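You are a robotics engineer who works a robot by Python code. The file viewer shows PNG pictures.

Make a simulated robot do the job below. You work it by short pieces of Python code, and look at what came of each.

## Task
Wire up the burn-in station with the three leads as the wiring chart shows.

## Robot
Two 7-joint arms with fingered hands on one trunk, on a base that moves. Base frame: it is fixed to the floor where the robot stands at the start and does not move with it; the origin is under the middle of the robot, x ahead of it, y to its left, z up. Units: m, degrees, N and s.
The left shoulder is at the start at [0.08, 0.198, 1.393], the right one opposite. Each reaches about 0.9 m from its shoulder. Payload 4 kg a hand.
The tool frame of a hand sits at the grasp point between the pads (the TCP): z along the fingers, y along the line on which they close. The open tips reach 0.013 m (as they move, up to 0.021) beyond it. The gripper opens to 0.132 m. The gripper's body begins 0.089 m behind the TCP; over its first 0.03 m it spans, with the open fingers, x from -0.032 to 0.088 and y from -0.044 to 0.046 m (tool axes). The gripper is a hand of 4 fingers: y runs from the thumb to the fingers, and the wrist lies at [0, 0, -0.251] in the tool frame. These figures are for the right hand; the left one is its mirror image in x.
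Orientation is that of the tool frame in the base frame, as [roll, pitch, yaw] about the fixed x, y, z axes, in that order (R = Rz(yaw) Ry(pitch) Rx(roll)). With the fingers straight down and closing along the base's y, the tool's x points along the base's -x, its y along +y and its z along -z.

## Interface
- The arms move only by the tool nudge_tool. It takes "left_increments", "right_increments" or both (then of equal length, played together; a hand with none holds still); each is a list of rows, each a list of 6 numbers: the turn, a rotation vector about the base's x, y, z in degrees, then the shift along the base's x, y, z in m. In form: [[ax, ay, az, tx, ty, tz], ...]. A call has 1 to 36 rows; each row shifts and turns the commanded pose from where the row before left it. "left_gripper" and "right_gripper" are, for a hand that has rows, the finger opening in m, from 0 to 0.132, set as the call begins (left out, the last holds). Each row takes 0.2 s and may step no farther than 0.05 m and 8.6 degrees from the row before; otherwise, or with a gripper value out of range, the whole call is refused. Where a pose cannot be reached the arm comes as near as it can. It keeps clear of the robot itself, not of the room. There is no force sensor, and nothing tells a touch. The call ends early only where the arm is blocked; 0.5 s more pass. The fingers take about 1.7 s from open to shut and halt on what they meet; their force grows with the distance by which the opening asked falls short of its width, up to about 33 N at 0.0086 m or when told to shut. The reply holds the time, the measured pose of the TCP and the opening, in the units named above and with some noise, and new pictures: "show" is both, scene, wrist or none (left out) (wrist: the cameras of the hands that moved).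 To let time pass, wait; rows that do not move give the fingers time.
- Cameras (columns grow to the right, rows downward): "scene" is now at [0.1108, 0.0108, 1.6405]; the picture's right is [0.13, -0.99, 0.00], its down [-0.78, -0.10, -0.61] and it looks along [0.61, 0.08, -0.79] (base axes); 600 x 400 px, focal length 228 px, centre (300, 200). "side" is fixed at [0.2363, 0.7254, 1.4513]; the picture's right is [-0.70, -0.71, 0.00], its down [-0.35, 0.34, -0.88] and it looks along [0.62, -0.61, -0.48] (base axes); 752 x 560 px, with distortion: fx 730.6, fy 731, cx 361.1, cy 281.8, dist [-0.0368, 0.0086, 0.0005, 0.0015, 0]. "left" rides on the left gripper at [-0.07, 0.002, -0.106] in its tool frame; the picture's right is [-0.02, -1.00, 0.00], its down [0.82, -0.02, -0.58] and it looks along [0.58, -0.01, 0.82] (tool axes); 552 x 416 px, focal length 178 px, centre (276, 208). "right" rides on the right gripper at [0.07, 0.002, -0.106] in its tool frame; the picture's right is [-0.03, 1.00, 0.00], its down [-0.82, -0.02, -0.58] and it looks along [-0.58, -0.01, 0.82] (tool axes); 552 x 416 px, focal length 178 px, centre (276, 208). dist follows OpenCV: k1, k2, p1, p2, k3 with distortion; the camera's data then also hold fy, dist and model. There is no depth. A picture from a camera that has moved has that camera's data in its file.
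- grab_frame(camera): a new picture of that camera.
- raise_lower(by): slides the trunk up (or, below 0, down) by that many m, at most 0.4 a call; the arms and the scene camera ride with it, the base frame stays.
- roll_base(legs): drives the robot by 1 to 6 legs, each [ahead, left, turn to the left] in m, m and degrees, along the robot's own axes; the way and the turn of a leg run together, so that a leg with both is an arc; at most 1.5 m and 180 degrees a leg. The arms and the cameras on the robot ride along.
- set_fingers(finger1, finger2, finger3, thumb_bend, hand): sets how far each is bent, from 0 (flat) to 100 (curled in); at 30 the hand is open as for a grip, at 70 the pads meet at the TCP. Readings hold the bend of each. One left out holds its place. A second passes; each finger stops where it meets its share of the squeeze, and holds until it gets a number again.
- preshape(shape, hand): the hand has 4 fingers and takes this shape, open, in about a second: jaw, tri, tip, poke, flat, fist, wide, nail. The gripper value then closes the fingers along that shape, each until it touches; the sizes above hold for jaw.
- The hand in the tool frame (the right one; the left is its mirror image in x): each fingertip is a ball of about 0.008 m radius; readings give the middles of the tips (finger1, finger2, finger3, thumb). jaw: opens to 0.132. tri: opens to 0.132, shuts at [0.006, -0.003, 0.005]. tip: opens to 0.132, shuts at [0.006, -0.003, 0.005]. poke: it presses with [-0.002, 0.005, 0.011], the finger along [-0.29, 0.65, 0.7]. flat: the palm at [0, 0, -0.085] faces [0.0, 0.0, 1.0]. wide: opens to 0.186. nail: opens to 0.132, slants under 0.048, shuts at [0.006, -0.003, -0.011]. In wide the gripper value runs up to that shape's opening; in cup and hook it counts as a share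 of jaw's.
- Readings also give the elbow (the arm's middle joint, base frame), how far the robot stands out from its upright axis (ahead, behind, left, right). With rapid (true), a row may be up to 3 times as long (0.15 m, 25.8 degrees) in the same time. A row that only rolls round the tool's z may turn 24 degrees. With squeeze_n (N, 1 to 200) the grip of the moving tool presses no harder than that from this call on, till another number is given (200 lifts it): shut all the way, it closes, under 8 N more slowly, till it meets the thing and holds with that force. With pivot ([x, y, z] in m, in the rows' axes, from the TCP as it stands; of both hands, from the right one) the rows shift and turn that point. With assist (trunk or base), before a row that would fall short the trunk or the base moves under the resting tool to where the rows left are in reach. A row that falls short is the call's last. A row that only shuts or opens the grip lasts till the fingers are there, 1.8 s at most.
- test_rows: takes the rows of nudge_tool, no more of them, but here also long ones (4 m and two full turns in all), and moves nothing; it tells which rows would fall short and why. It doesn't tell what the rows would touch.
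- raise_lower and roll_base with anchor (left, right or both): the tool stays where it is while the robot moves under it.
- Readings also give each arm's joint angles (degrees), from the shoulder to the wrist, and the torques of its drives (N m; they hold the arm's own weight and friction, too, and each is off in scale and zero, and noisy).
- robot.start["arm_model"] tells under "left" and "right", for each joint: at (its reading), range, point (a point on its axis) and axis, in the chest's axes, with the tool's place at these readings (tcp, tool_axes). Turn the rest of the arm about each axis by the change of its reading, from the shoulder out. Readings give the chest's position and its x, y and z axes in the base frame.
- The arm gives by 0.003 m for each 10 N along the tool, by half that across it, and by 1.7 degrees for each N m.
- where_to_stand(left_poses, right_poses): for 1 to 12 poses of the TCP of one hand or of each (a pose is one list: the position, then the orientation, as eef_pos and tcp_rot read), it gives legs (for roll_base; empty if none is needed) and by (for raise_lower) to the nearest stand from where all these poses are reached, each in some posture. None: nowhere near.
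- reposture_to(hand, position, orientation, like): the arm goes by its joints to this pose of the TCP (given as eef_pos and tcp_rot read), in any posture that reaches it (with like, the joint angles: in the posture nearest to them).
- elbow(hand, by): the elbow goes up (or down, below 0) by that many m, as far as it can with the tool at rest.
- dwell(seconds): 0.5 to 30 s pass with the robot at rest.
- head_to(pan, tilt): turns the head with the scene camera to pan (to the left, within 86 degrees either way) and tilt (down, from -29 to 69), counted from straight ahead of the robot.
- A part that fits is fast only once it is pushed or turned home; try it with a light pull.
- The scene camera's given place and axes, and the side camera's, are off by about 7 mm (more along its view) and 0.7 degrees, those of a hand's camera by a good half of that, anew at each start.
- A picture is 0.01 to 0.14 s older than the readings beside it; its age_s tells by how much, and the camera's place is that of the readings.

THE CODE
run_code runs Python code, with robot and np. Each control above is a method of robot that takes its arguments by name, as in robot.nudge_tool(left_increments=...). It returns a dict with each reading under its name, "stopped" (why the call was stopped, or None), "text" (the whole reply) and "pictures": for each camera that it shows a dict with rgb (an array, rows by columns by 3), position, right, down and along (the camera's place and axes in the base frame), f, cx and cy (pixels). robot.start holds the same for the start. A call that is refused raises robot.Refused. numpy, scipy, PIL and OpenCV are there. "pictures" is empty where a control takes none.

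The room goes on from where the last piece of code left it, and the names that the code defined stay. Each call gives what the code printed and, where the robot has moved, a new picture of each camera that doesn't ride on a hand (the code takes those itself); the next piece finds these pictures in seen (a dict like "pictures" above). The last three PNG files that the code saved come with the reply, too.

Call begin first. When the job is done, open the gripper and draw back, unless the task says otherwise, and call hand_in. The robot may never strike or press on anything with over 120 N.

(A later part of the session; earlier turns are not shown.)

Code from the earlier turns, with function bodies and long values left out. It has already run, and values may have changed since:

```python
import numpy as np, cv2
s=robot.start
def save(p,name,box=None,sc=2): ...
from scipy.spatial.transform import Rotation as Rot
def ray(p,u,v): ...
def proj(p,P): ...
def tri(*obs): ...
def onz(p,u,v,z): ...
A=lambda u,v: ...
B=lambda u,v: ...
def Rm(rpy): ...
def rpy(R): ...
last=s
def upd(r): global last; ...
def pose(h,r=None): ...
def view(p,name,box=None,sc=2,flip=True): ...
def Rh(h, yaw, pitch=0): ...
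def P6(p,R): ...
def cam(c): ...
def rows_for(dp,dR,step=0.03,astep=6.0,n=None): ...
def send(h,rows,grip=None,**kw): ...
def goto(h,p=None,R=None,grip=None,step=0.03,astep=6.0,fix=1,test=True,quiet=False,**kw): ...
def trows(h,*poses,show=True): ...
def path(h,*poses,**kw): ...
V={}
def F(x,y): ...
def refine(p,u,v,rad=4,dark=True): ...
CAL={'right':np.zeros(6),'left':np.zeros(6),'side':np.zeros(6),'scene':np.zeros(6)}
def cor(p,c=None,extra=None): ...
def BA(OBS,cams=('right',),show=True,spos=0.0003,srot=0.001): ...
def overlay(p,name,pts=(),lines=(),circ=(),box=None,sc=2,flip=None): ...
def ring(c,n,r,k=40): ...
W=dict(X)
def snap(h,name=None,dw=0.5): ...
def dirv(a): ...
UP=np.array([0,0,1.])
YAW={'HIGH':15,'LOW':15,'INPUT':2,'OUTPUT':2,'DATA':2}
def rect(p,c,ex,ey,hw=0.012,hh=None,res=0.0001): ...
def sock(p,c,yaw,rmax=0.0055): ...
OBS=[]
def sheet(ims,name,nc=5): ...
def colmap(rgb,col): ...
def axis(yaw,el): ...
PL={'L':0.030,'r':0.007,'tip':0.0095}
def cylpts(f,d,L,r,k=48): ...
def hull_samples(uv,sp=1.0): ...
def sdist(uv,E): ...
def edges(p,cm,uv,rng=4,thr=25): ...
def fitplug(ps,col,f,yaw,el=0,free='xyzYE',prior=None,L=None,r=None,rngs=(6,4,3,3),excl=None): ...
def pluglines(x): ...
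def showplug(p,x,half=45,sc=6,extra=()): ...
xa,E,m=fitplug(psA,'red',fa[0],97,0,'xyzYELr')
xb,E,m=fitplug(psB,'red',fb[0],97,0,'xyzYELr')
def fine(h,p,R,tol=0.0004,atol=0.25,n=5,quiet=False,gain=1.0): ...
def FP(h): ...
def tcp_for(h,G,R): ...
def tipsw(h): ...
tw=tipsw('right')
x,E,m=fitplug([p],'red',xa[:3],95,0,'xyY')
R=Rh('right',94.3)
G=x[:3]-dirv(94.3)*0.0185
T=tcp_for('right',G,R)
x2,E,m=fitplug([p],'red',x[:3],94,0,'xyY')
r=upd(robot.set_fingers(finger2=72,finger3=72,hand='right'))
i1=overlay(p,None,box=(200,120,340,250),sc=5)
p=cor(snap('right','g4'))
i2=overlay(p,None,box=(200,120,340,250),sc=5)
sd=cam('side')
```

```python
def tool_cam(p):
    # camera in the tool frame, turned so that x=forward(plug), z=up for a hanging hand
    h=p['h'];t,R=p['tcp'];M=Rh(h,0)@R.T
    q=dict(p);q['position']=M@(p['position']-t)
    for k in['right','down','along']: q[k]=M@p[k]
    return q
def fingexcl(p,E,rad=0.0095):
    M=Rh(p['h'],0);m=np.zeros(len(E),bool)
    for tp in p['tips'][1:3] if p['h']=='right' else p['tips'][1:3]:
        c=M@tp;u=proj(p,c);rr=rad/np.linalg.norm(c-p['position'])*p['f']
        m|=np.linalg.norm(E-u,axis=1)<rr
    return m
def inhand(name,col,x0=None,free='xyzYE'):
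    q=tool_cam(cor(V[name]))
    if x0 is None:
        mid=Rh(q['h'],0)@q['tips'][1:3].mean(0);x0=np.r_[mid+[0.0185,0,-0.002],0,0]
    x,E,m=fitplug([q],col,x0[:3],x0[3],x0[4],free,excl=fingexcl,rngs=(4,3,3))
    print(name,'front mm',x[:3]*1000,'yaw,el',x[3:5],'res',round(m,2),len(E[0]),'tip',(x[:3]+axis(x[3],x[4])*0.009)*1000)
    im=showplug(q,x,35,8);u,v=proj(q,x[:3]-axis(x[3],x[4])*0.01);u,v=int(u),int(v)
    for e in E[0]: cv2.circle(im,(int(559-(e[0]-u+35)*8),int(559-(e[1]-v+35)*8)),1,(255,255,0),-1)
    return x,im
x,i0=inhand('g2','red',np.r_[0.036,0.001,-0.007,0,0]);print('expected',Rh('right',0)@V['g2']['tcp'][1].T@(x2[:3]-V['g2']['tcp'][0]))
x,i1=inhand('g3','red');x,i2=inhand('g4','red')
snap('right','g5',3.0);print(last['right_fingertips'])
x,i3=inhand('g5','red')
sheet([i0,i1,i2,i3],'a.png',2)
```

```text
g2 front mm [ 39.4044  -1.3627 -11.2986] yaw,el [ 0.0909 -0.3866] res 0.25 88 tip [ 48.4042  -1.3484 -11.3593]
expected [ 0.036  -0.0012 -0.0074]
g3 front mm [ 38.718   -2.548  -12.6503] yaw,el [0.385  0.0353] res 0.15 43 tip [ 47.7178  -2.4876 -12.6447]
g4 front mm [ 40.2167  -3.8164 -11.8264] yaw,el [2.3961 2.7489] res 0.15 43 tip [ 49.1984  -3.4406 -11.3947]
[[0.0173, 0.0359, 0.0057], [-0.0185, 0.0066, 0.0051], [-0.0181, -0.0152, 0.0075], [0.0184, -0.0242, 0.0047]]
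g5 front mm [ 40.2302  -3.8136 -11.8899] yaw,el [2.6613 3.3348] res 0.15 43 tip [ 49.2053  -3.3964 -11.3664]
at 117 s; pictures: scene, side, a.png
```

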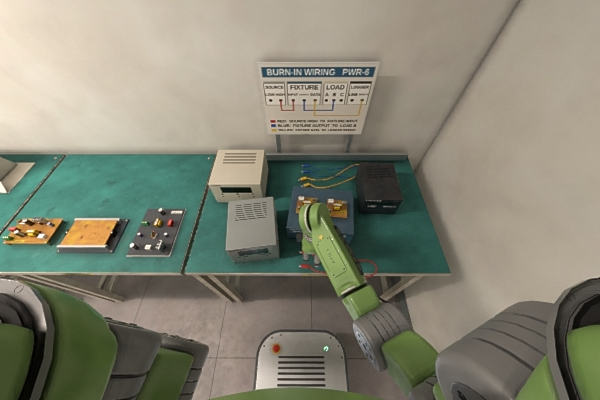

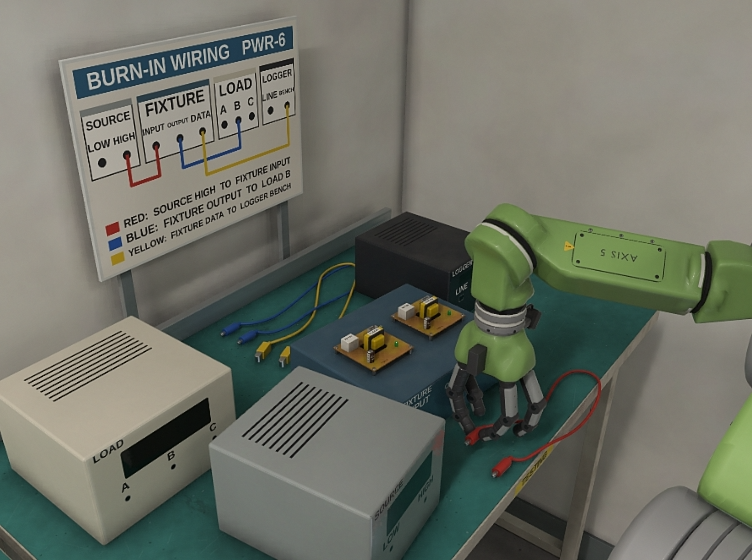

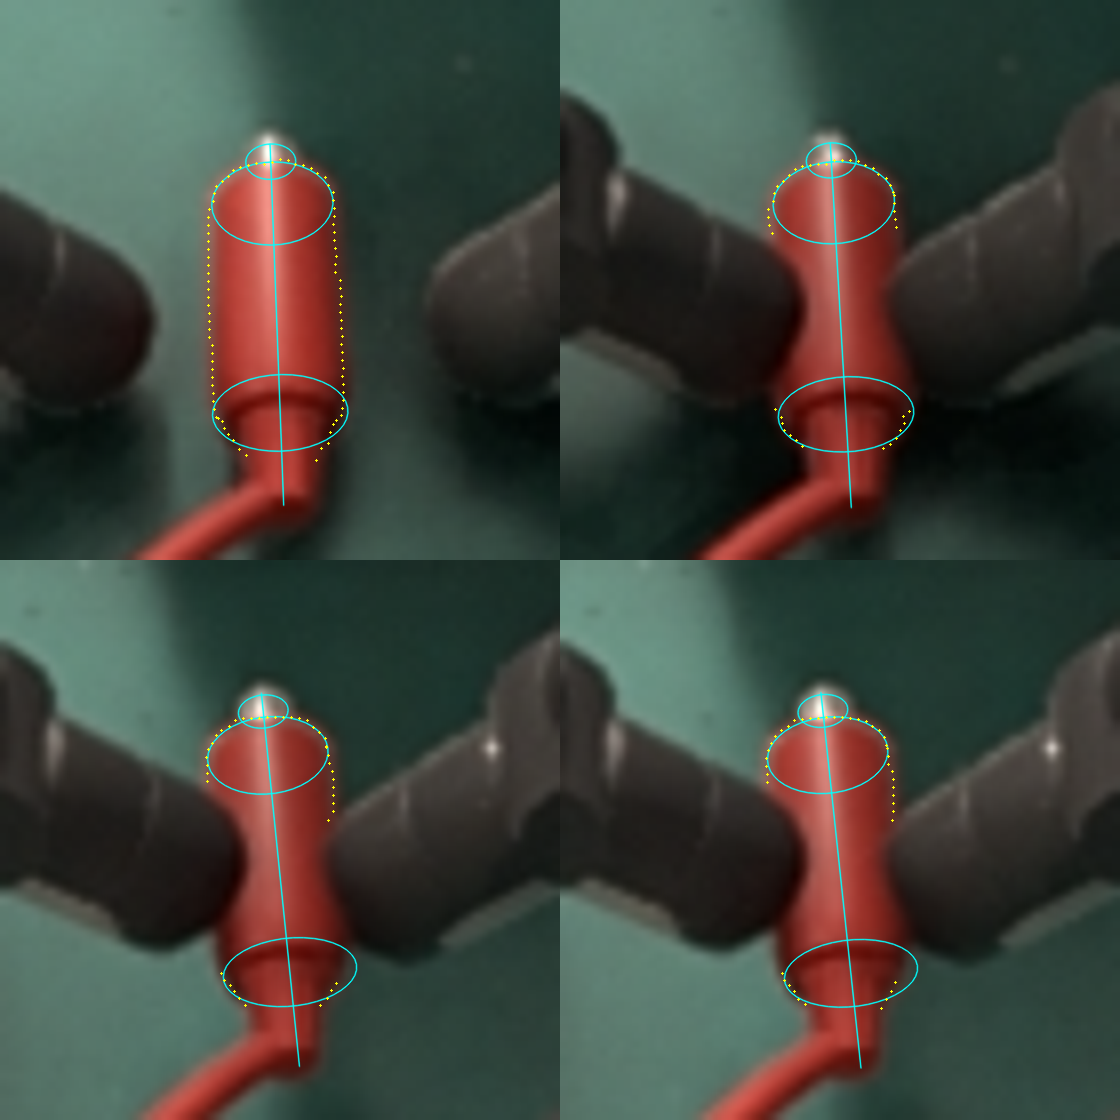

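```python
q=tool_cam(cor(V['g2']))
xr,E,m=fitplug([q],'red',[0.036,-0.0012,-0.0074],0,0,'xyYLr',rngs=(4,3,3));print(xr)
PL.update(L=xr[5],r=xr[6],tip=0.0095)
for n in['g3','g4','g5']: xh,_=inhand(n,'red')
AM=s['arm_model']
def fk(h,q=None,r=None):
    r=r or last;m=AM[h];q=np.array(r[h+'_joint angles'] if q is None else q)
    Rc=np.array(r['chest axes']).T;pc=np.array(r['chest position'])
    R=np.eye(3);t=np.zeros(3);P=[];Ax=[]
    for a,p,d in zip(m['axis'],m['point'],np.radians(q-m['at'])):
        a=np.array(a);p=np.array(p);P.append(R@p+t);Ax.append(R@a)
        Ri=Rot.from_rotvec(a/np.linalg.norm(a)*d).as_matrix();t=t+R@(p-Ri@p);R=R@Ri
    return np.array(P)@Rc.T+pc,np.array(Ax)@Rc.T,Rc@(R@m['tcp']+t)+pc,Rc@R@np.array(m['tool_axes']).T
print(fk('right')[2],pose('right')[0])
def force(h,tau0,at=None):
    P,Ax,t,R=fk(h);at=t if at is None else at
    J=np.cross(Ax,at-P);w=np.array([1,0.6,0.7,0.8,1.5,1.5,1.5])
    return np.linalg.lstsq(J*w[:,None],-(np.array(last[h+'_joint torques'])-tau0)*w,rcond=None)[0]
send('right',[[0,0,0,0,0,0.006]]*2)
upd(robot.set_fingers(finger1=65,thumb_bend=63,hand='right'))
def tcp_tip(h,tipw,R,xh):
    tip=xh[:3]+axis(xh[3],xh[4])*PL['tip']
    return np.array(tipw)-R@Rh(h,0).T@tip
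R=Rh('right',1)
T=tcp_tip('right',W['INPUT']-dirv(2)*0.015,R,xh);print(T)
path('right',([0.638,0.10,0.857],Rh('right',50)),([T[0],0.11,0.857],R),step=0.01,astep=4)
path('right',(T-[0,0.012,0],R),step=0.008)
p=snap('right','i1');xh,im=inhand('i1','red');print(last['right_fingertips'])
view(p,'a.png')
```

```text
[ 0.0358 -0.0012 -0.0074  0.1567  0.      0.0257  0.0062]
g3 front mm [34.802  -2.3246 -8.34  ] yaw,el [0.366 0.413] res 0.16 43 tip [43.8015 -2.2671 -8.2751]
g4 front mm [36.1223 -3.5207 -7.4257] yaw,el [2.6496 2.7489] res 0.13 45 tip [45.1023 -3.1051 -6.9941]
g5 front mm [36.1805 -3.5401 -7.4471] yaw,el [2.7096 3.4583] res 0.16 42 tip [45.1541 -3.1154 -6.9042]
[0.6391 0.0893 0.8438] [0.6404 0.0902 0.8423]
[0.6481 0.151  0.8528]
right at [0.6475 0.1113 0.8566] err [-0.6031  1.3    -0.4   ] ang 0.22 q [-26.9, -6.9, 32.8, 73.9, 136.9, 124.0, 80.3] w 0.0214 elb [0.3928, -0.0657, 1.0942]
right at [0.6472 0.1401 0.8523] err [-0.9031  1.0525 -0.5053] ang 0.36 q [-30.5, -2.5, 30.5, 70.7, 137.5, 122.2, 84.9] w 0.0214 elb [0.4037, -0.0486, 1.0969]
i1 front mm [36.7098 -1.2146 -6.025 ] yaw,el [-0.291   5.7096] res 0.21 48 tip [45.665  -1.2601 -5.1296]
[[0.018, 0.0166, 0.006], [-0.0177, 0.0073, 0.0024], [-0.0174, -0.0146, 0.0077], [0.0177, -0.0211, 0.0055]]
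at 127 s; pictures: scene, side, a.png
```

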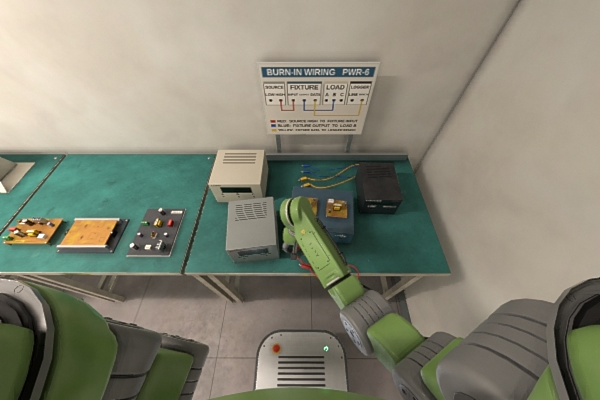

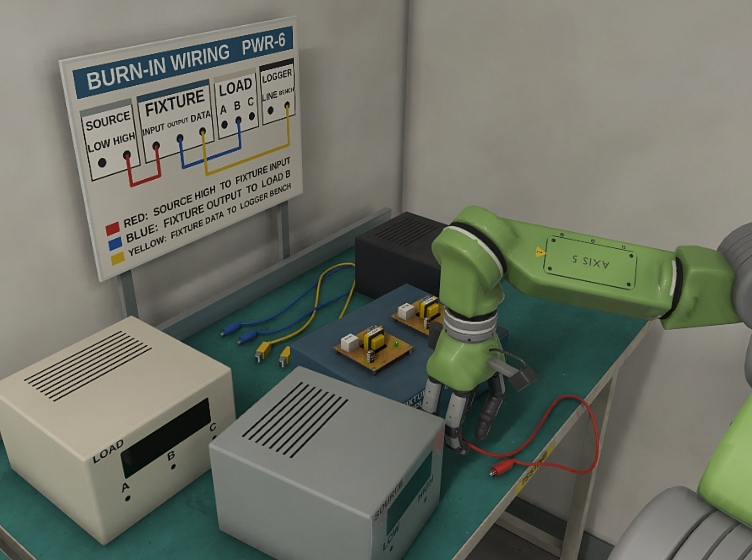

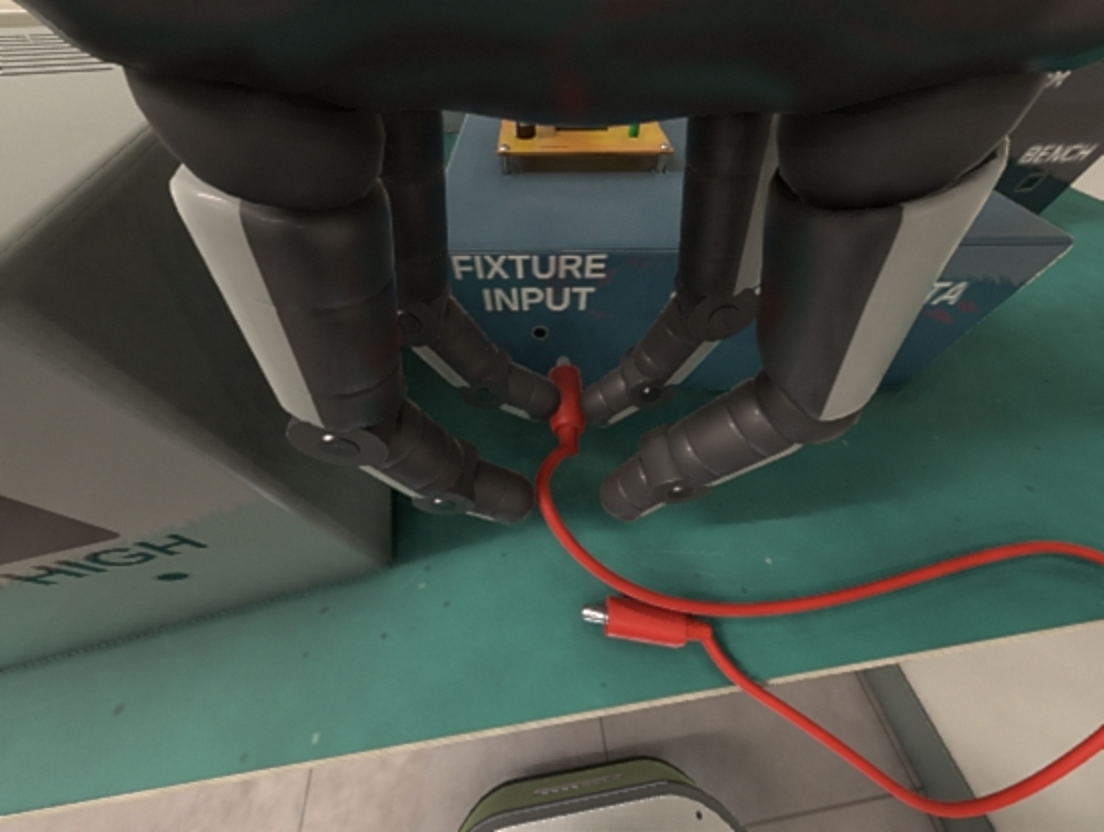

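```python
def sock_seen(name,k,rmax=0.0048):
    q=cor(V[name]);P,f,im=sock(q,W[k],YAW[k],rmax)
    o=q['position'];d=P-o
    return o+d*(W[k][2]-o[2])/d[2],P,f,im
def tipw(name,xh):
    t,R=V[name]['tcp'];M=R@Rh(V[name]['h'],0).T;a=axis(xh[3],xh[4])
    return t+M@(xh[:3]+a*PL['tip']),M@a
def look(name,k,col,h='right',x0=None,det=True):
    snap(h,name);xh,im=inhand(name,col,x0);tp,a=tipw(name,xh)
    n=dirv(YAW[k]);l=dirv(YAW[k]+90)
    if det: S,P,f,im2=sock_seen(name,k);print(' socket seen',S,'vs map mm',(S-W[k])*1000,'q',round(f,2))
    else: S=W[k]
    e=S-tp;print(' tip->socket fwd,left,up mm',np.array([e@n,e@l,e[2]])*1000,'plug yaw,el',round(np.degrees(np.arctan2(a[1],a[0])),1),round(np.degrees(np.arcsin(a[2])),1),'tips',np.array(last[h+'_fingertips'])[1:3].ravel())
    q=cor(V[name]);u,v=proj(q,tp);u,v=int(u),int(v)
    raw=overlay(q,None,box=(u-35,v-40,u+35,v+30),sc=8)
    return xh,S,e,[im,raw]
xh,S,e,ims=look('i2','INPUT','red')
mv=e-dirv(2)*0.010
send('right',rows_for(mv,[0,0,0],step=0.004))
xh,S,e,im2=look('i3','INPUT','red')
sheet(ims+im2,'a.png',2)
```

```text
i2 front mm [37.6196 -1.2336 -6.6293] yaw,el [0.0475 7.7838] res 0.21 50 tip [46.5367 -1.2262 -5.4103]
 socket seen [0.7095 0.15   0.8459] vs map mm [0.7331 0.7256 0.    ] q 0.02
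 tip->socket fwd,left,up mm [15.6163  9.8954 -1.2968] plug yaw,el 1.1 8.0 tips [-0.0177  0.0073  0.0024 -0.0174 -0.0146  0.0077]
i3 front mm [35.0127 -2.9738 -5.0201] yaw,el [1.4624 4.1954] res 0.15 48 tip [43.9857 -2.7447 -4.3616]
 socket seen [0.7116 0.1481 0.8459] vs map mm [ 2.7585 -1.223   0.    ] q 0.02
 tip->socket fwd,left,up mm [11.988  -0.8879 -2.5134] plug yaw,el 2.5 4.4 tips [-0.0177  0.0073  0.0024 -0.0174 -0.0146  0.0077]
at 129 s; pictures: scene, side, a.png
```

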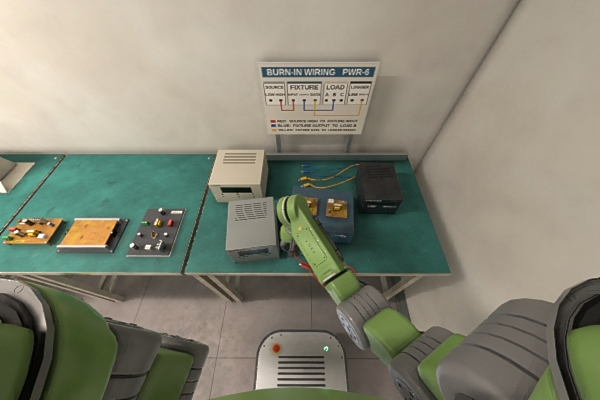

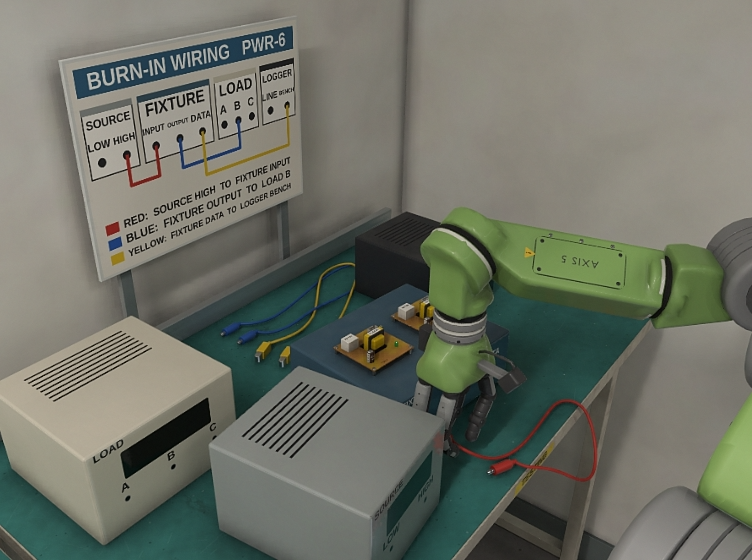

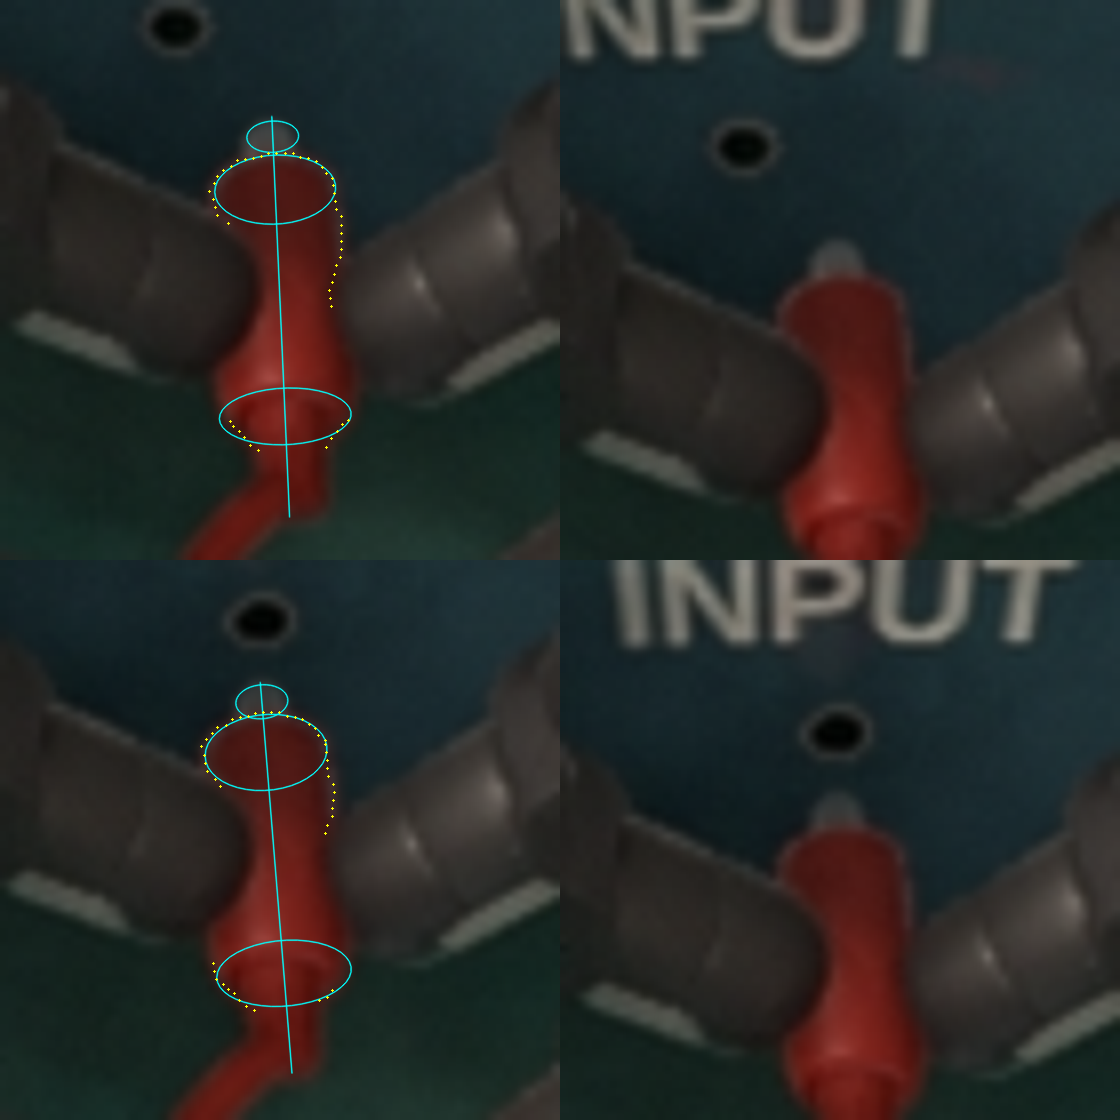

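```python
Ms=[]
for n in ['c1','c2','c3','c4','c5','c6','c7','c8','c9','g1','g2','g3','g4','g5','i1','i2','i3']:
    p=V[n];t,R=p['tcp'];Rc=np.stack([p['right'],p['down'],p['along']],1)
    print(n,(R.T@(p['position']-t))*1000,rpy(R.T@Rc),'world diff',(p['position']-t-R@[0.0697,0.002,-0.106])*1000);Ms.append((R.T@(p['position']-t),R.T@Rc))
```

```text
c1 [  69.9633    2.1097 -105.7909] [-35.3311   0.0143  91.5743] world diff [-0.1828 -0.0296 -0.3013]
c2 [  71.3428    1.5368 -106.7222] [-35.2424   0.0493  91.5331] world diff [-1.446  -0.9097  0.7185]
c3 [  71.5179    2.2055 -106.3759] [-35.3961   0.0864  91.5281] world diff [-1.611   0.3391 -0.882 ]
c4 [  69.1789    2.7654 -106.5484] [-35.2451  -0.0795  91.3418] world diff [0.0479 0.7721 0.7482]
c5 [  68.8275    1.5781 -105.0849] [-35.1584  -0.052   91.49  ] world diff [ 1.2657 -0.3796 -0.1746]
c6 [  71.486     4.6094 -107.0921] [-35.3884   0.0207  91.4586] world diff [-1.8803  2.5403  1.0967]
c7 [  69.1663    1.7473 -108.0018] [-35.1635  -0.0233  91.3831] world diff [-0.277  -0.1198  2.0651]
c8 [  70.3903    2.779  -106.4424] [-35.2251  -0.0144  91.3785] world diff [-1.1151  0.0018  0.1889]
c9 [  69.3118    0.0496 -106.4211] [-35.3196  -0.081   91.4548] world diff [1.8898 0.619  0.4218]
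g1 [  67.7861    1.2154 -105.3105] [-35.3363  -0.058   91.5054] world diff [ 0.6142  1.9688 -0.7075]
g2 [  69.6861    0.1874 -106.5439] [-35.1859  -0.0411  91.2908] world diff [1.8073 0.1384 0.5439]
g3 [  69.6559    1.0222 -105.3662] [-35.2355   0.0214  91.4584] world diff [ 0.9719  0.1173 -0.6336]
g4 [  68.9598    0.5102 -106.6198] [-35.3693   0.094   91.3531] world diff [1.4356 0.8413 0.6185]
g5 [  68.96      0.5101 -106.5198] [-35.3755   0.087   91.3525] world diff [1.4356 0.8413 0.5185]
i1 [  68.1737    2.9327 -107.7555] [-35.2111   0.0911  91.4363] world diff [1.5035 0.9683 1.7559]
i2 [  68.0738    2.931  -107.7551] [-35.2111   0.0894  91.431 ] world diff [1.6035 0.9683 1.7559]
i3 [  69.8018    1.2588 -108.1524] [-35.3819   0.0443  91.5086] world diff [-0.0965 -0.7317  2.1559]
at 129 s; pictures: none, as the robot has not moved
```

```python
MOUNT={'right':(np.mean([m[0] for m in Ms],0),Rot.from_matrix([m[1] for m in Ms]).mean().as_matrix())}
print(MOUNT['right'][0])
def setcam(p,t,R):
    mp,mR=MOUNT[p['h']];q=dict(p);q['position']=t+R@mp;q['right'],q['down'],q['along']=(R@mR).T;q['tcp']=(t,R);return q
def cam_tcp(p):
    mp,mR=MOUNT[p['h']];Rc=np.stack([p['right'],p['down'],p['along']],1)
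    R=Rot.from_matrix(Rc@mR.T).as_matrix();return p['position']-R@mp,R
t0,R0=pose('right');c=np.zeros(3);rec=[]
for d in [(-2,0,0),(0,-2,0),(0,0,2),(-2,0,0),(0,1,0),(0,0,-1),(1,0,0),(0,1,0),(0,0,-1),(3,0,0)]:
    d=np.array(d)*1e-3;c=c+d;send('right',[[0,0,0,*map(float,d)]]);p=snap('right')
    q=cor(setcam(p,t0+c,R0));P,f,im=sock(q,W['INPUT'],2,0.0048)
    a=(p['tcp'][0]-t0-c)*1000;b=(cam_tcp(p)[0]-t0-c)*1000
    print(c*1000,'tcp',a.round(1),'cam',b.round(1),'fk',((fk('right')[2]-t0-c)*1000).round(1),'sock',((P-W['INPUT'])*1000).round(2)[1:],last['right_tcp_rot']);rec.append((a,b))
rec=np.array(rec);print(rec.mean(0),rec.std(0))
```

```text
[ 0.0695  0.0018 -0.1066]
[-2.  0.  0.] tcp [-1.5  1.1  1.1] cam [-0.2 -1.   0.6] fk [-2.5 -1.4  1.3] sock [-0.27 -0.08] [-179.7, 0.2, -179.0]
[-2. -2.  0.] tcp [-0.   1.3  1.8] cam [-0.3  1.4  1.1] fk [-1.8 -0.8  1.6] sock [-0.89  0.34] [-179.7, 0.2, -179.0]
[-2. -2.  2.] tcp [-0.9  0.5 -0.4] cam [-0.3  0.4 -0.5] fk [-1.8 -0.9  0.9] sock [-0.79  1.13] [-179.7, 0.2, -179.0]
[-4. -2.  2.] tcp [-0.2 -0.1  0.5] cam [-0.2  0.5  0. ] fk [-1.8 -0.6  1.6] sock [-0.5   0.72] [-179.7, 0.2, -179.0]
[-4. -1.  2.] tcp [-0.9 -0.2 -0.9] cam [-1.6  0.7  0.1] fk [-2.5 -1.1  1. ] sock [-0.67  1.22] [-179.7, 0.2, -179.0]
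[-4. -1.  1.] tcp [-0.  -0.5  1.5] cam [-0.6 -0.2  1.2] fk [-2.7 -1.2  1.3] sock [-0.57  0.93] [-179.7, 0.2, -179.0]
[-3. -1.  1.] tcp [-0.4 -0.   1. ] cam [-0.4  0.5 -0. ] fk [-1.9 -0.7  1.1] sock [-0.58  0.66] [-179.7, 0.2, -179.0]
[-3.  0.  1.] tcp [-0.3  0.3  0.9] cam [-0.9  0.4 -0.7] fk [-2.5 -0.6  0.6] sock [-0.95  1.2 ] [-179.7, 0.2, -179.0]
[-3.  0.  0.] tcp [-1.  -1.1  0.7] cam [-0.3  0.7 -0.3] fk [-2.  -0.3  1.6] sock [-0.79  0.83] [-179.7, 0.2, -179.0]
[0. 0. 0.] tcp [ 0.2 -0.6  0.5] cam [-1.   0.7 -0. ] fk [-1.4 -0.9  1.9] sock [-0.25 -0.21] [-179.7, 0.2, -179.0]
[[-0.5     0.07    0.67  ]
 [-0.5954  0.4038  0.151 ]] [[0.5196 0.7114 0.7734]
 [0.4287 0.5992 0.6181]]
at 140 s; pictures: scene, side
```

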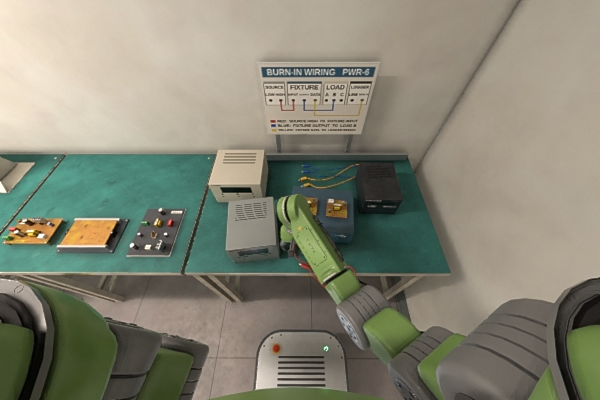

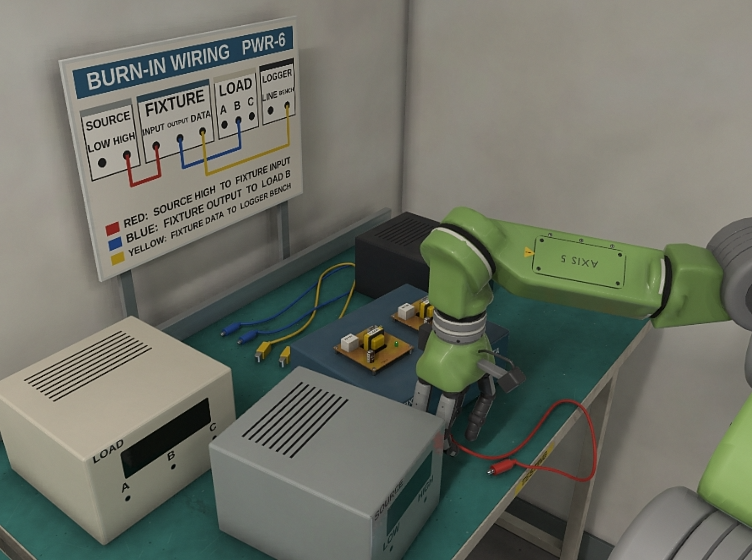

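```python
EST={}
def resync(h):
    EST[h]={'t':np.array(last[h+'_eef_pos']),'P':0.0007**2,'new':False}
def kal(h,z,sd):
    E=EST[h];k=E['P']/(E['P']+sd**2)
    if np.linalg.norm(z-E['t'])>0.004: k=1.0;E['P']=1e3
    E['t']=E['t']+k*(z-E['t']);E['P']=E['P']*sd**2/(E['P']+sd**2)
def rawpose(h): return np.array(last[h+'_eef_pos']),Rm(last[h+'_tcp_rot'])
def pose(h,r=None): return EST[h]['t'].copy(),Rm(last[h+'_tcp_rot'])
def send(h,rows,grip=None,**kw):
    r=None
    for i in range(0,len(rows),36):
        k={h+'_increments':rows[i:i+36]}
        if grip is not None and i==0: k[h+'_gripper']=float(grip)
        r=upd(robot.nudge_tool(**k,**kw));a=np.array(rows[i:i+36],float);d=a[:,3:].sum(0)
        E=EST[h];E['t']=E['t']+d;E['P']+=0.0003**2+(0.008*np.linalg.norm(d))**2+(2e-5*np.abs(a[:,:3]).sum())**2;E['new']=True
        kal(h,rawpose(h)[0],0.0007)
        if r['stopped']: resync(h);break
    return r
def snap(h,name=None,dw=0.5):
    if dw: upd(robot.dwell(seconds=dw))
    p=dict(cam(h));p['h']=h
    if h in('left','right'):
        p['tips']=np.array(last[h+'_fingertips']);p['rawtcp']=rawpose(h);p['rawcam']=(p['position'],np.stack([p['right'],p['down'],p['along']],1))
        if EST[h]['new']: kal(h,cam_tcp(p)[0],0.0006);EST[h]['new']=False
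        R=Rot.from_matrix([rawpose(h)[1],cam_tcp(p)[1]]).mean([2,1]).as_matrix()
        p=setcam(p,EST[h]['t'].copy(),R)
    p['base']=last['robot x, y, heading']
    if name: V[name]=p
    return p
resync('left');resync('right');EST['right']['t']=t0+rec.mean((0,1))*1e-3;EST['right']['P']=0.0003**2
for n in ['c1','c2','c3','c4','c5','c6','c7','c8','c9','g1','g2','g3','g4','g5','i1','i2','i3']:
    p=V[n];a=cam_tcp(p);V[n]=setcam(p,(p['tcp'][0]+a[0])/2,Rot.from_matrix([p['tcp'][1],a[1]]).mean([2,1]).as_matrix())
OBS=[o for o in OBS if not(o[0]=='c2' and o[1]=='LOW')]
C,X=BA(OBS,spos=0.00045,srot=0.0008)
CAL['right']=C['right'].copy();W.update(X)
psA=[cor(V[n]) for n in['c1','c5','c6','c7','c8','c9']];psB=[cor(V[n]) for n in['c1','c6','c9','c4']]
xa,E,m=fitplug(psA,'red',xa[:3],95,0,'xyzYLr');print(xa,m)
xb,E,m=fitplug(psB,'red',xb[:3],94,0,'xyzYLr');print(xb,m)
print(V['g2']['tcp'][0],V['g3']['tcp'][0])
```

```text
right [2.3904 1.5713 9.4694] [-0.1927  0.2458 -0.0781] sd [0.5872 0.7755 0.9495] [0.2037 0.1494 0.1446]
HIGH [0.6067 0.251  0.845 ] sd [0.5766 0.5498 1.0564]
INPUT [0.7091 0.1485 0.8447] sd [0.5128 0.6122 1.1883]
LOW [0.584  0.3247 0.8461] sd [2.9645 5.3484 1.9646]
OUTPUT [0.7107 0.0685 0.8448] sd [0.4905 0.4626 1.0995]
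  res c4 LOW [0.7921 0.2547]
  res c5 INPUT [0.0471 1.0791]
  res c5 OUTPUT [-0.1771  1.2047]
  res c6 INPUT [1.1496 0.3766]
  res c6 OUTPUT [1.0292 0.3357]
  res c7 INPUT [-1.3472 -0.4949]
[ 0.6371  0.126   0.8062 93.5215  0.      0.0266  0.0064] 0.5694639221735542
[ 0.5984  0.1225  0.8065 93.8323  0.      0.0262  0.0064] 0.22260602058567613
[0.6408 0.0901 0.8142] [0.6408 0.0905 0.8158]
at 140 s; pictures: none, as the robot has not moved
```

```python
ZT=0.7999;ZP=0.8063
for k in['HIGH','INPUT','OUTPUT','DATA','LOW']: W[k][2]=0.8448
q=tool_cam(cor(V['g2']))
xr,E,m=fitplug([q],'red',[0.036,-0.0012,ZP-V['g2']['tcp'][0][2]],0,0,'xyYLr',rngs=(4,3,3));print(xr)
PL.update(L=xr[5],r=xr[6],tip=0.0095)
for n in['g3','g4','g5','i1','i2','i3']: inhand(n,'red')
xh,S,e,ims=look('i4','INPUT','red')
```

```text
[ 0.0354 -0.0003 -0.0079 -0.23    0.      0.0257  0.0062]
g3 front mm [34.9079 -2.075  -8.3323] yaw,el [0.1905 2.329 ] res 0.14 43 tip [43.9004 -2.0451 -7.9666]
g4 front mm [ 36.9903  -3.3522 -10.3964] yaw,el [0.9542 7.6078] res 0.18 45 tip [45.9098 -3.2037 -9.2049]
g5 front mm [ 37.0963  -3.3315 -10.3257] yaw,el [1.0755 9.5022] res 0.17 44 tip [45.9713 -3.1649 -8.8399]
i1 front mm [31.0776 -2.6764 -5.129 ] yaw,el [ 1.0138 -5.2684] res 0.17 44 tip [40.0382 -2.5179 -5.9554]
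i2 front mm [29.6469 -2.4951 -3.8356] yaw,el [ 0.996  -8.2883] res 0.18 44 tip [38.5515 -2.3403 -5.133 ]
i3 front mm [30.1497 -2.4403 -4.1877] yaw,el [ 1.4726 -6.4964] res 0.18 46 tip [39.089  -2.2105 -5.206 ]
i4 front mm [31.0975 -2.5675 -5.0905] yaw,el [ 1.2828 -4.6894] res 0.14 45 tip [40.0651 -2.3667 -5.8263]
 socket seen [0.7079 0.1487 0.8448] vs map mm [-1.1486  0.1812  0.    ] q 0.02
 tip->socket fwd,left,up mm [12.849  -0.8337 -2.4993] plug yaw,el 2.2 -4.5 tips [-0.0177  0.0073  0.0024 -0.0174 -0.0146  0.0077]
at 140 s; pictures: scene, side
```

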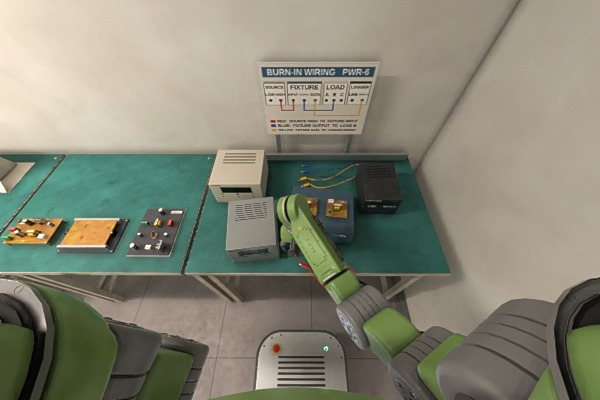

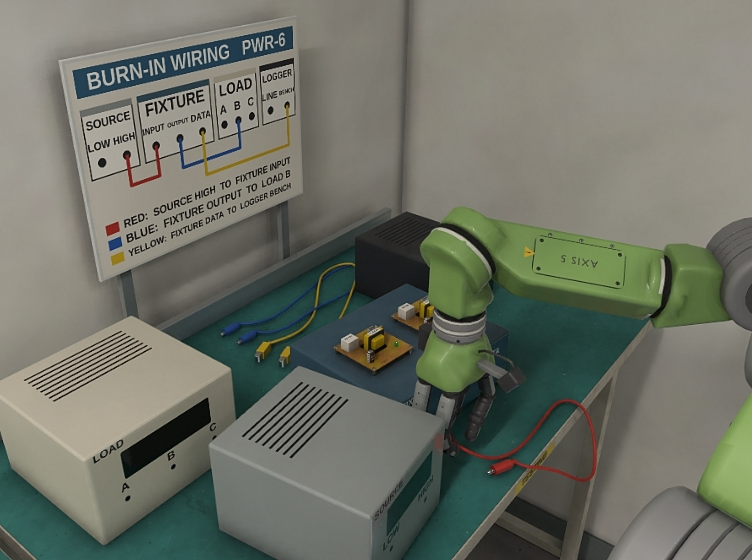

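```python
def inhand(name,col,x0=None,free='xyzYE',quiet=False):
    q=tool_cam(cor(V[name]))
    mid=Rh(q['h'],0)@q['tips'][1:3].mean(0)
    if x0 is None: x0=np.r_[0.018+SG,mid[1],mid[2]-0.002,0,0]
    pr=lambda y:[(y[0]-SG*np.cos(np.radians(y[4]))-0.018)/0.0002]
    x,E,m=fitplug([q],col,x0[:3],x0[3],x0[4],free,excl=fingexcl,rngs=(4,3,3),prior=pr)
    a=axis(x[3],x[4])
    if not quiet: print(name,'pinch mm',((x[:3]-a*SG)*1000).round(1),'yaw,el',x[3:5].round(1),'res',round(m,2),len(E[0]),'tip',((x[:3]+a*PL['tip'])*1000).round(1))
    im=showplug(q,x,35,8);u,v=proj(q,x[:3]-axis(x[3],x[4])*0.01);u,v=int(u),int(v)
    for e in E[0]: cv2.circle(im,(int(559-(e[0]-u+35)*8),int(559-(e[1]-v+35)*8)),1,(255,255,0),-1)
    return x,im
def grasp_s(name,col):
    q=tool_cam(cor(V[name]));mid=Rh(q['h'],0)@q['tips'][1:3].mean(0)
    x,E,m=fitplug([q],col,[0.036,mid[1],ZP-V[name]['tcp'][0][2]],0,0,'xyY',excl=fingexcl,rngs=(4,3,3));print('at grasp',x[:3]*1000,x[3],m);return x[0]-0.018
print(grasp_s('g2','red'));SG=grasp_s('g3','red');print(SG)
SG=0.0176
ims=[inhand(n,'red')[1] for n in['g3','g4','g5','i1','i2','i3','i4']]
sheet([ims[0],ims[1],ims[5],ims[6]],'a.png',2)
```

```text
at grasp [35.4269 -0.2944 -7.9049] -0.27441447403245356 0.2109055658171286
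0.01742687607368709
at grasp [35.6869 -2.1232 -9.5461] 0.35785137113763377 0.20588219860854906
0.017686903773547567
g3 pinch mm [ 18.   -2.2 -10.1] yaw,el [0.2 4.5] res 0.16 43 tip [45.  -2.1 -8. ]
g4 pinch mm [ 18.   -3.5 -10. ] yaw,el [0.9 1.5] res 0.17 43 tip [45.1 -3.1 -9.3]
g5 pinch mm [ 18.   -3.5 -10.1] yaw,el [0.9 1.8] res 0.21 43 tip [45.1 -3.1 -9.2]
i1 pinch mm [ 18.   -3.3 -10.6] yaw,el [0.7 6.3] res 0.18 43 tip [44.9 -3.  -7.6]
i2 pinch mm [ 18.   -3.2 -10.3] yaw,el [0.7 4.9] res 0.19 43 tip [45.  -2.9 -8. ]
i3 pinch mm [ 18.   -3.3 -10.3] yaw,el [1.  5.6] res 0.13 44 tip [45.  -2.8 -7.6]
i4 pinch mm [ 18.   -3.3 -10.4] yaw,el [0.8 5.5] res 0.15 44 tip [45.  -2.9 -7.8]
at 140 s; pictures: a.png
```

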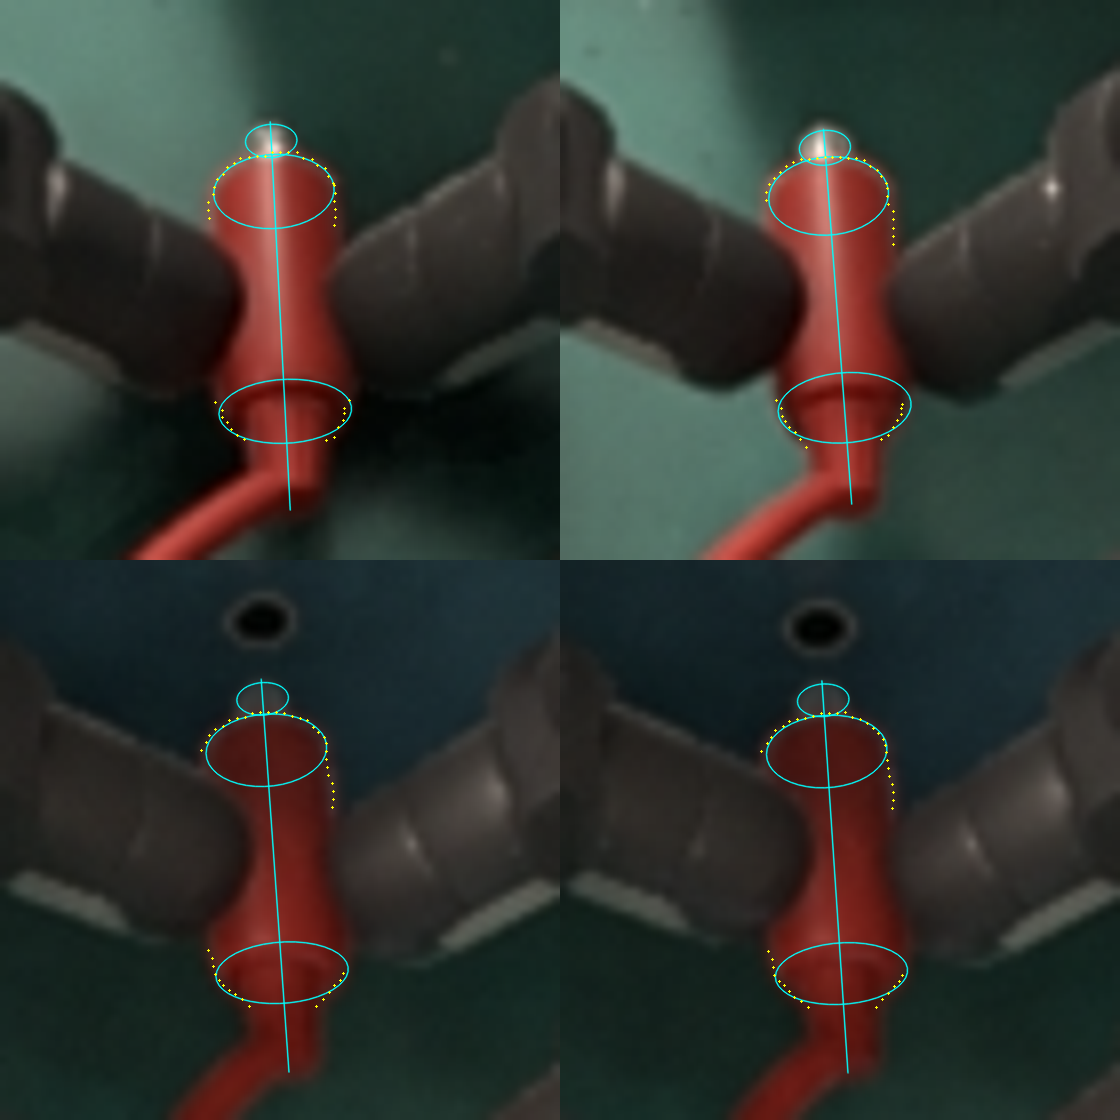

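```python
xh,S,e,ims=look('i5','INPUT','red')
n=dirv(2)
send('right',rows_for(e-n*0.004,[0,0,0],step=0.003))
xh,S2,e,ims=look('i6','INPUT','red',det=False)
tau0=np.array(last['right_joint torques']);print(tau0)
def creep(h,n,steps,tau0,fmax=12,name='p',col='red'):
    out=[]
    for i,d in enumerate(steps):
        send(h,[[0,0,0,*map(float,n*d)]]);p=snap(h,f'{name}{i}');Fw=force(h,tau0,tipsw(h)[1:3].mean(0))
        l=np.cross(UP,n);print(i,'tcp',pose(h)[0],'F fwd,left,up',np.array([Fw@n,Fw@l,Fw[2]]).round(1),np.array(last[h+'_fingertips'])[1:3].ravel()*1000)
        out.append(overlay(p,None,box=(235,140,305,230),sc=5))
        if np.linalg.norm(Fw)>fmax: break
    return out
o=creep('right',n,[0.002]*4,tau0,8)
sheet(o,'a.png',4);sheet(ims,'b.png',2)
```

```text
i5 pinch mm [ 18.   -3.2 -10.5] yaw,el [0.8 5.5] res 0.14 44 tip [45.  -2.9 -7.9]
 socket seen [0.7079 0.1487 0.8448] vs map mm [-1.1441  0.1896  0.    ] q 0.02
 tip->socket fwd,left,up mm [ 8.4521 -0.2421 -0.5114] plug yaw,el 1.8 5.7 tips [-0.0177  0.0073  0.0024 -0.0174 -0.0146  0.0077]
i6 pinch mm [ 18.   -3.2 -10.6] yaw,el [0.9 6.2] res 0.16 44 tip [44.9 -2.8 -7.7]
 tip->socket fwd,left,up mm [ 4.8115 -0.2056 -0.1328] plug yaw,el 2.0 6.4 tips [-0.0177  0.0073  0.0024 -0.0174 -0.0146  0.0077]
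[-0.29 11.01 10.01  8.1  -0.12 -0.1  -0.04]
0 tcp [0.6614 0.1509 0.8523] F fwd,left,up [-0.   0.1  0.2] [-17.7   7.3   2.4 -17.4 -14.6   7.7]
1 tcp [0.6632 0.1506 0.852 ] F fwd,left,up [-0.  -0.2  0.2] [-17.7   7.3   2.4 -17.4 -14.6   7.7]
2 tcp [0.665  0.1509 0.8526] F fwd,left,up [-0.8 -0.1  0.4] [-18.3   5.4   2.9 -17.4 -14.6   7.7]
3 tcp [0.6665 0.1511 0.8521] F fwd,left,up [-3.2 -0.2  0.5] [-18.3   5.4   2.9 -17.4 -14.6   7.7]
at 146 s; pictures: scene, side, a.png, b.png
```

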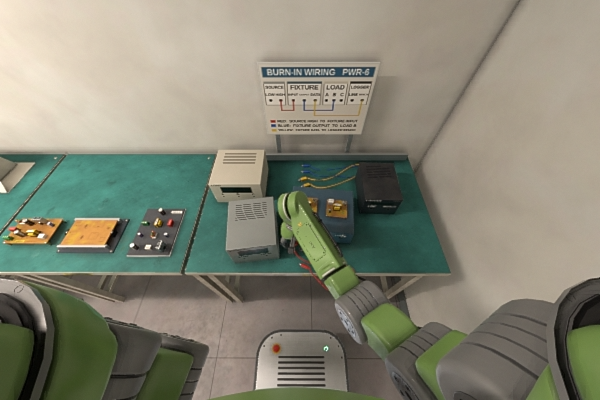

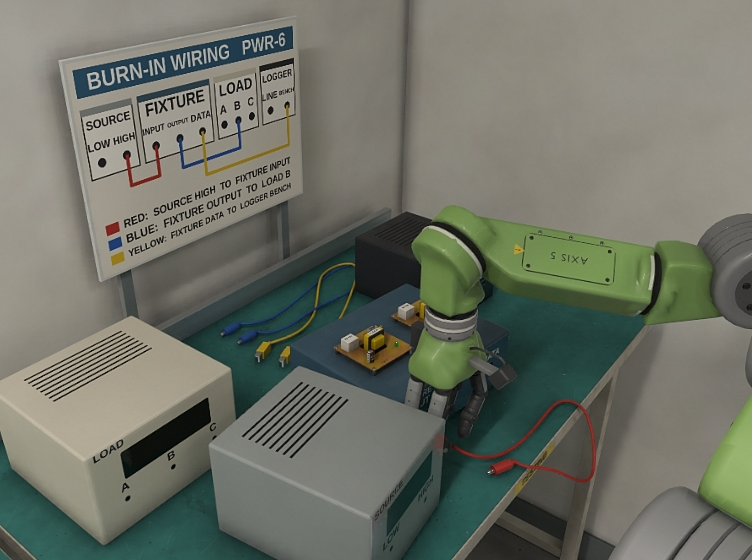

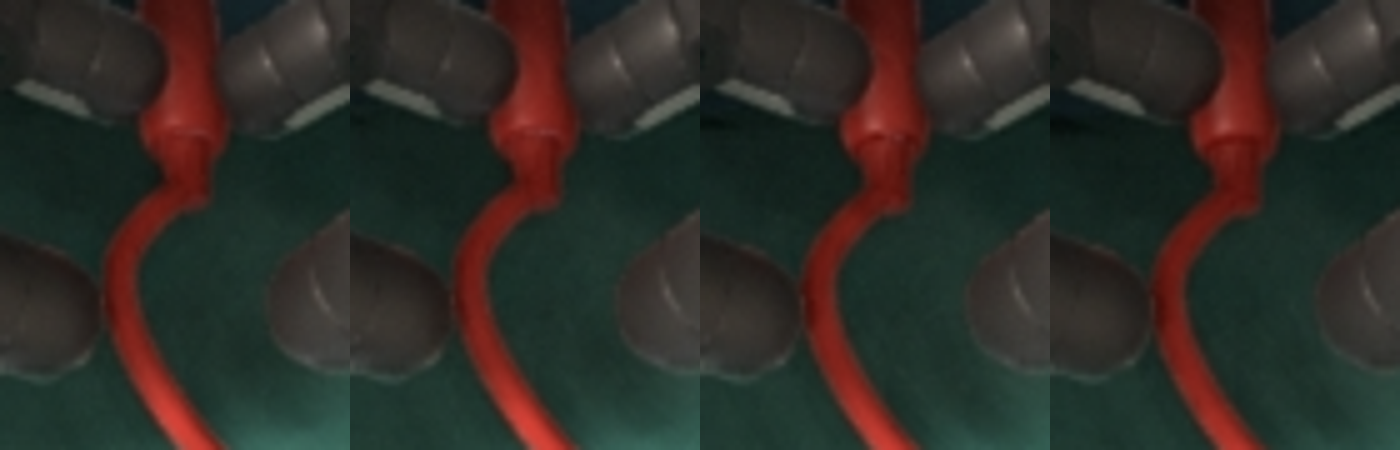

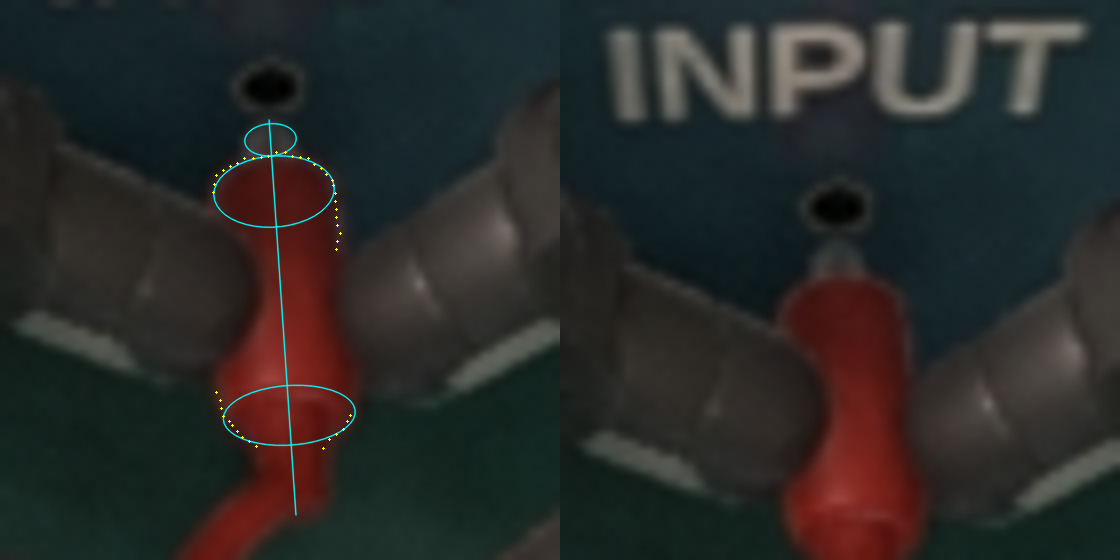

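```python
BOX=(242,185,298,265)
def crop(name,sc=7,g=0.75):
    im=overlay(V[name],None,box=BOX,sc=sc);return (255*(im/255.)**g).astype(np.uint8)
sheet([crop(f'p{i}') for i in range(4)],'a.png',4)
for i in range(4): inhand(f'p{i}','red')
```

```text
p0 pinch mm [ 18.   -3.2 -10.6] yaw,el [0.7 6.2] res 0.15 44 tip [44.9 -2.9 -7.7]
p1 pinch mm [ 18.   -3.2 -10.6] yaw,el [0.8 5.9] res 0.13 43 tip [44.9 -2.8 -7.8]
p2 pinch mm [ 18.   -3.4 -10.8] yaw,el [0.1 9.9] res 0.15 44 tip [44.7 -3.3 -6.1]
p3 pinch mm [ 18.   -3.4 -11.1] yaw,el [-0.2 14. ] res 0.13 45 tip [44.3 -3.5 -4.5]
at 146 s; pictures: a.png
```

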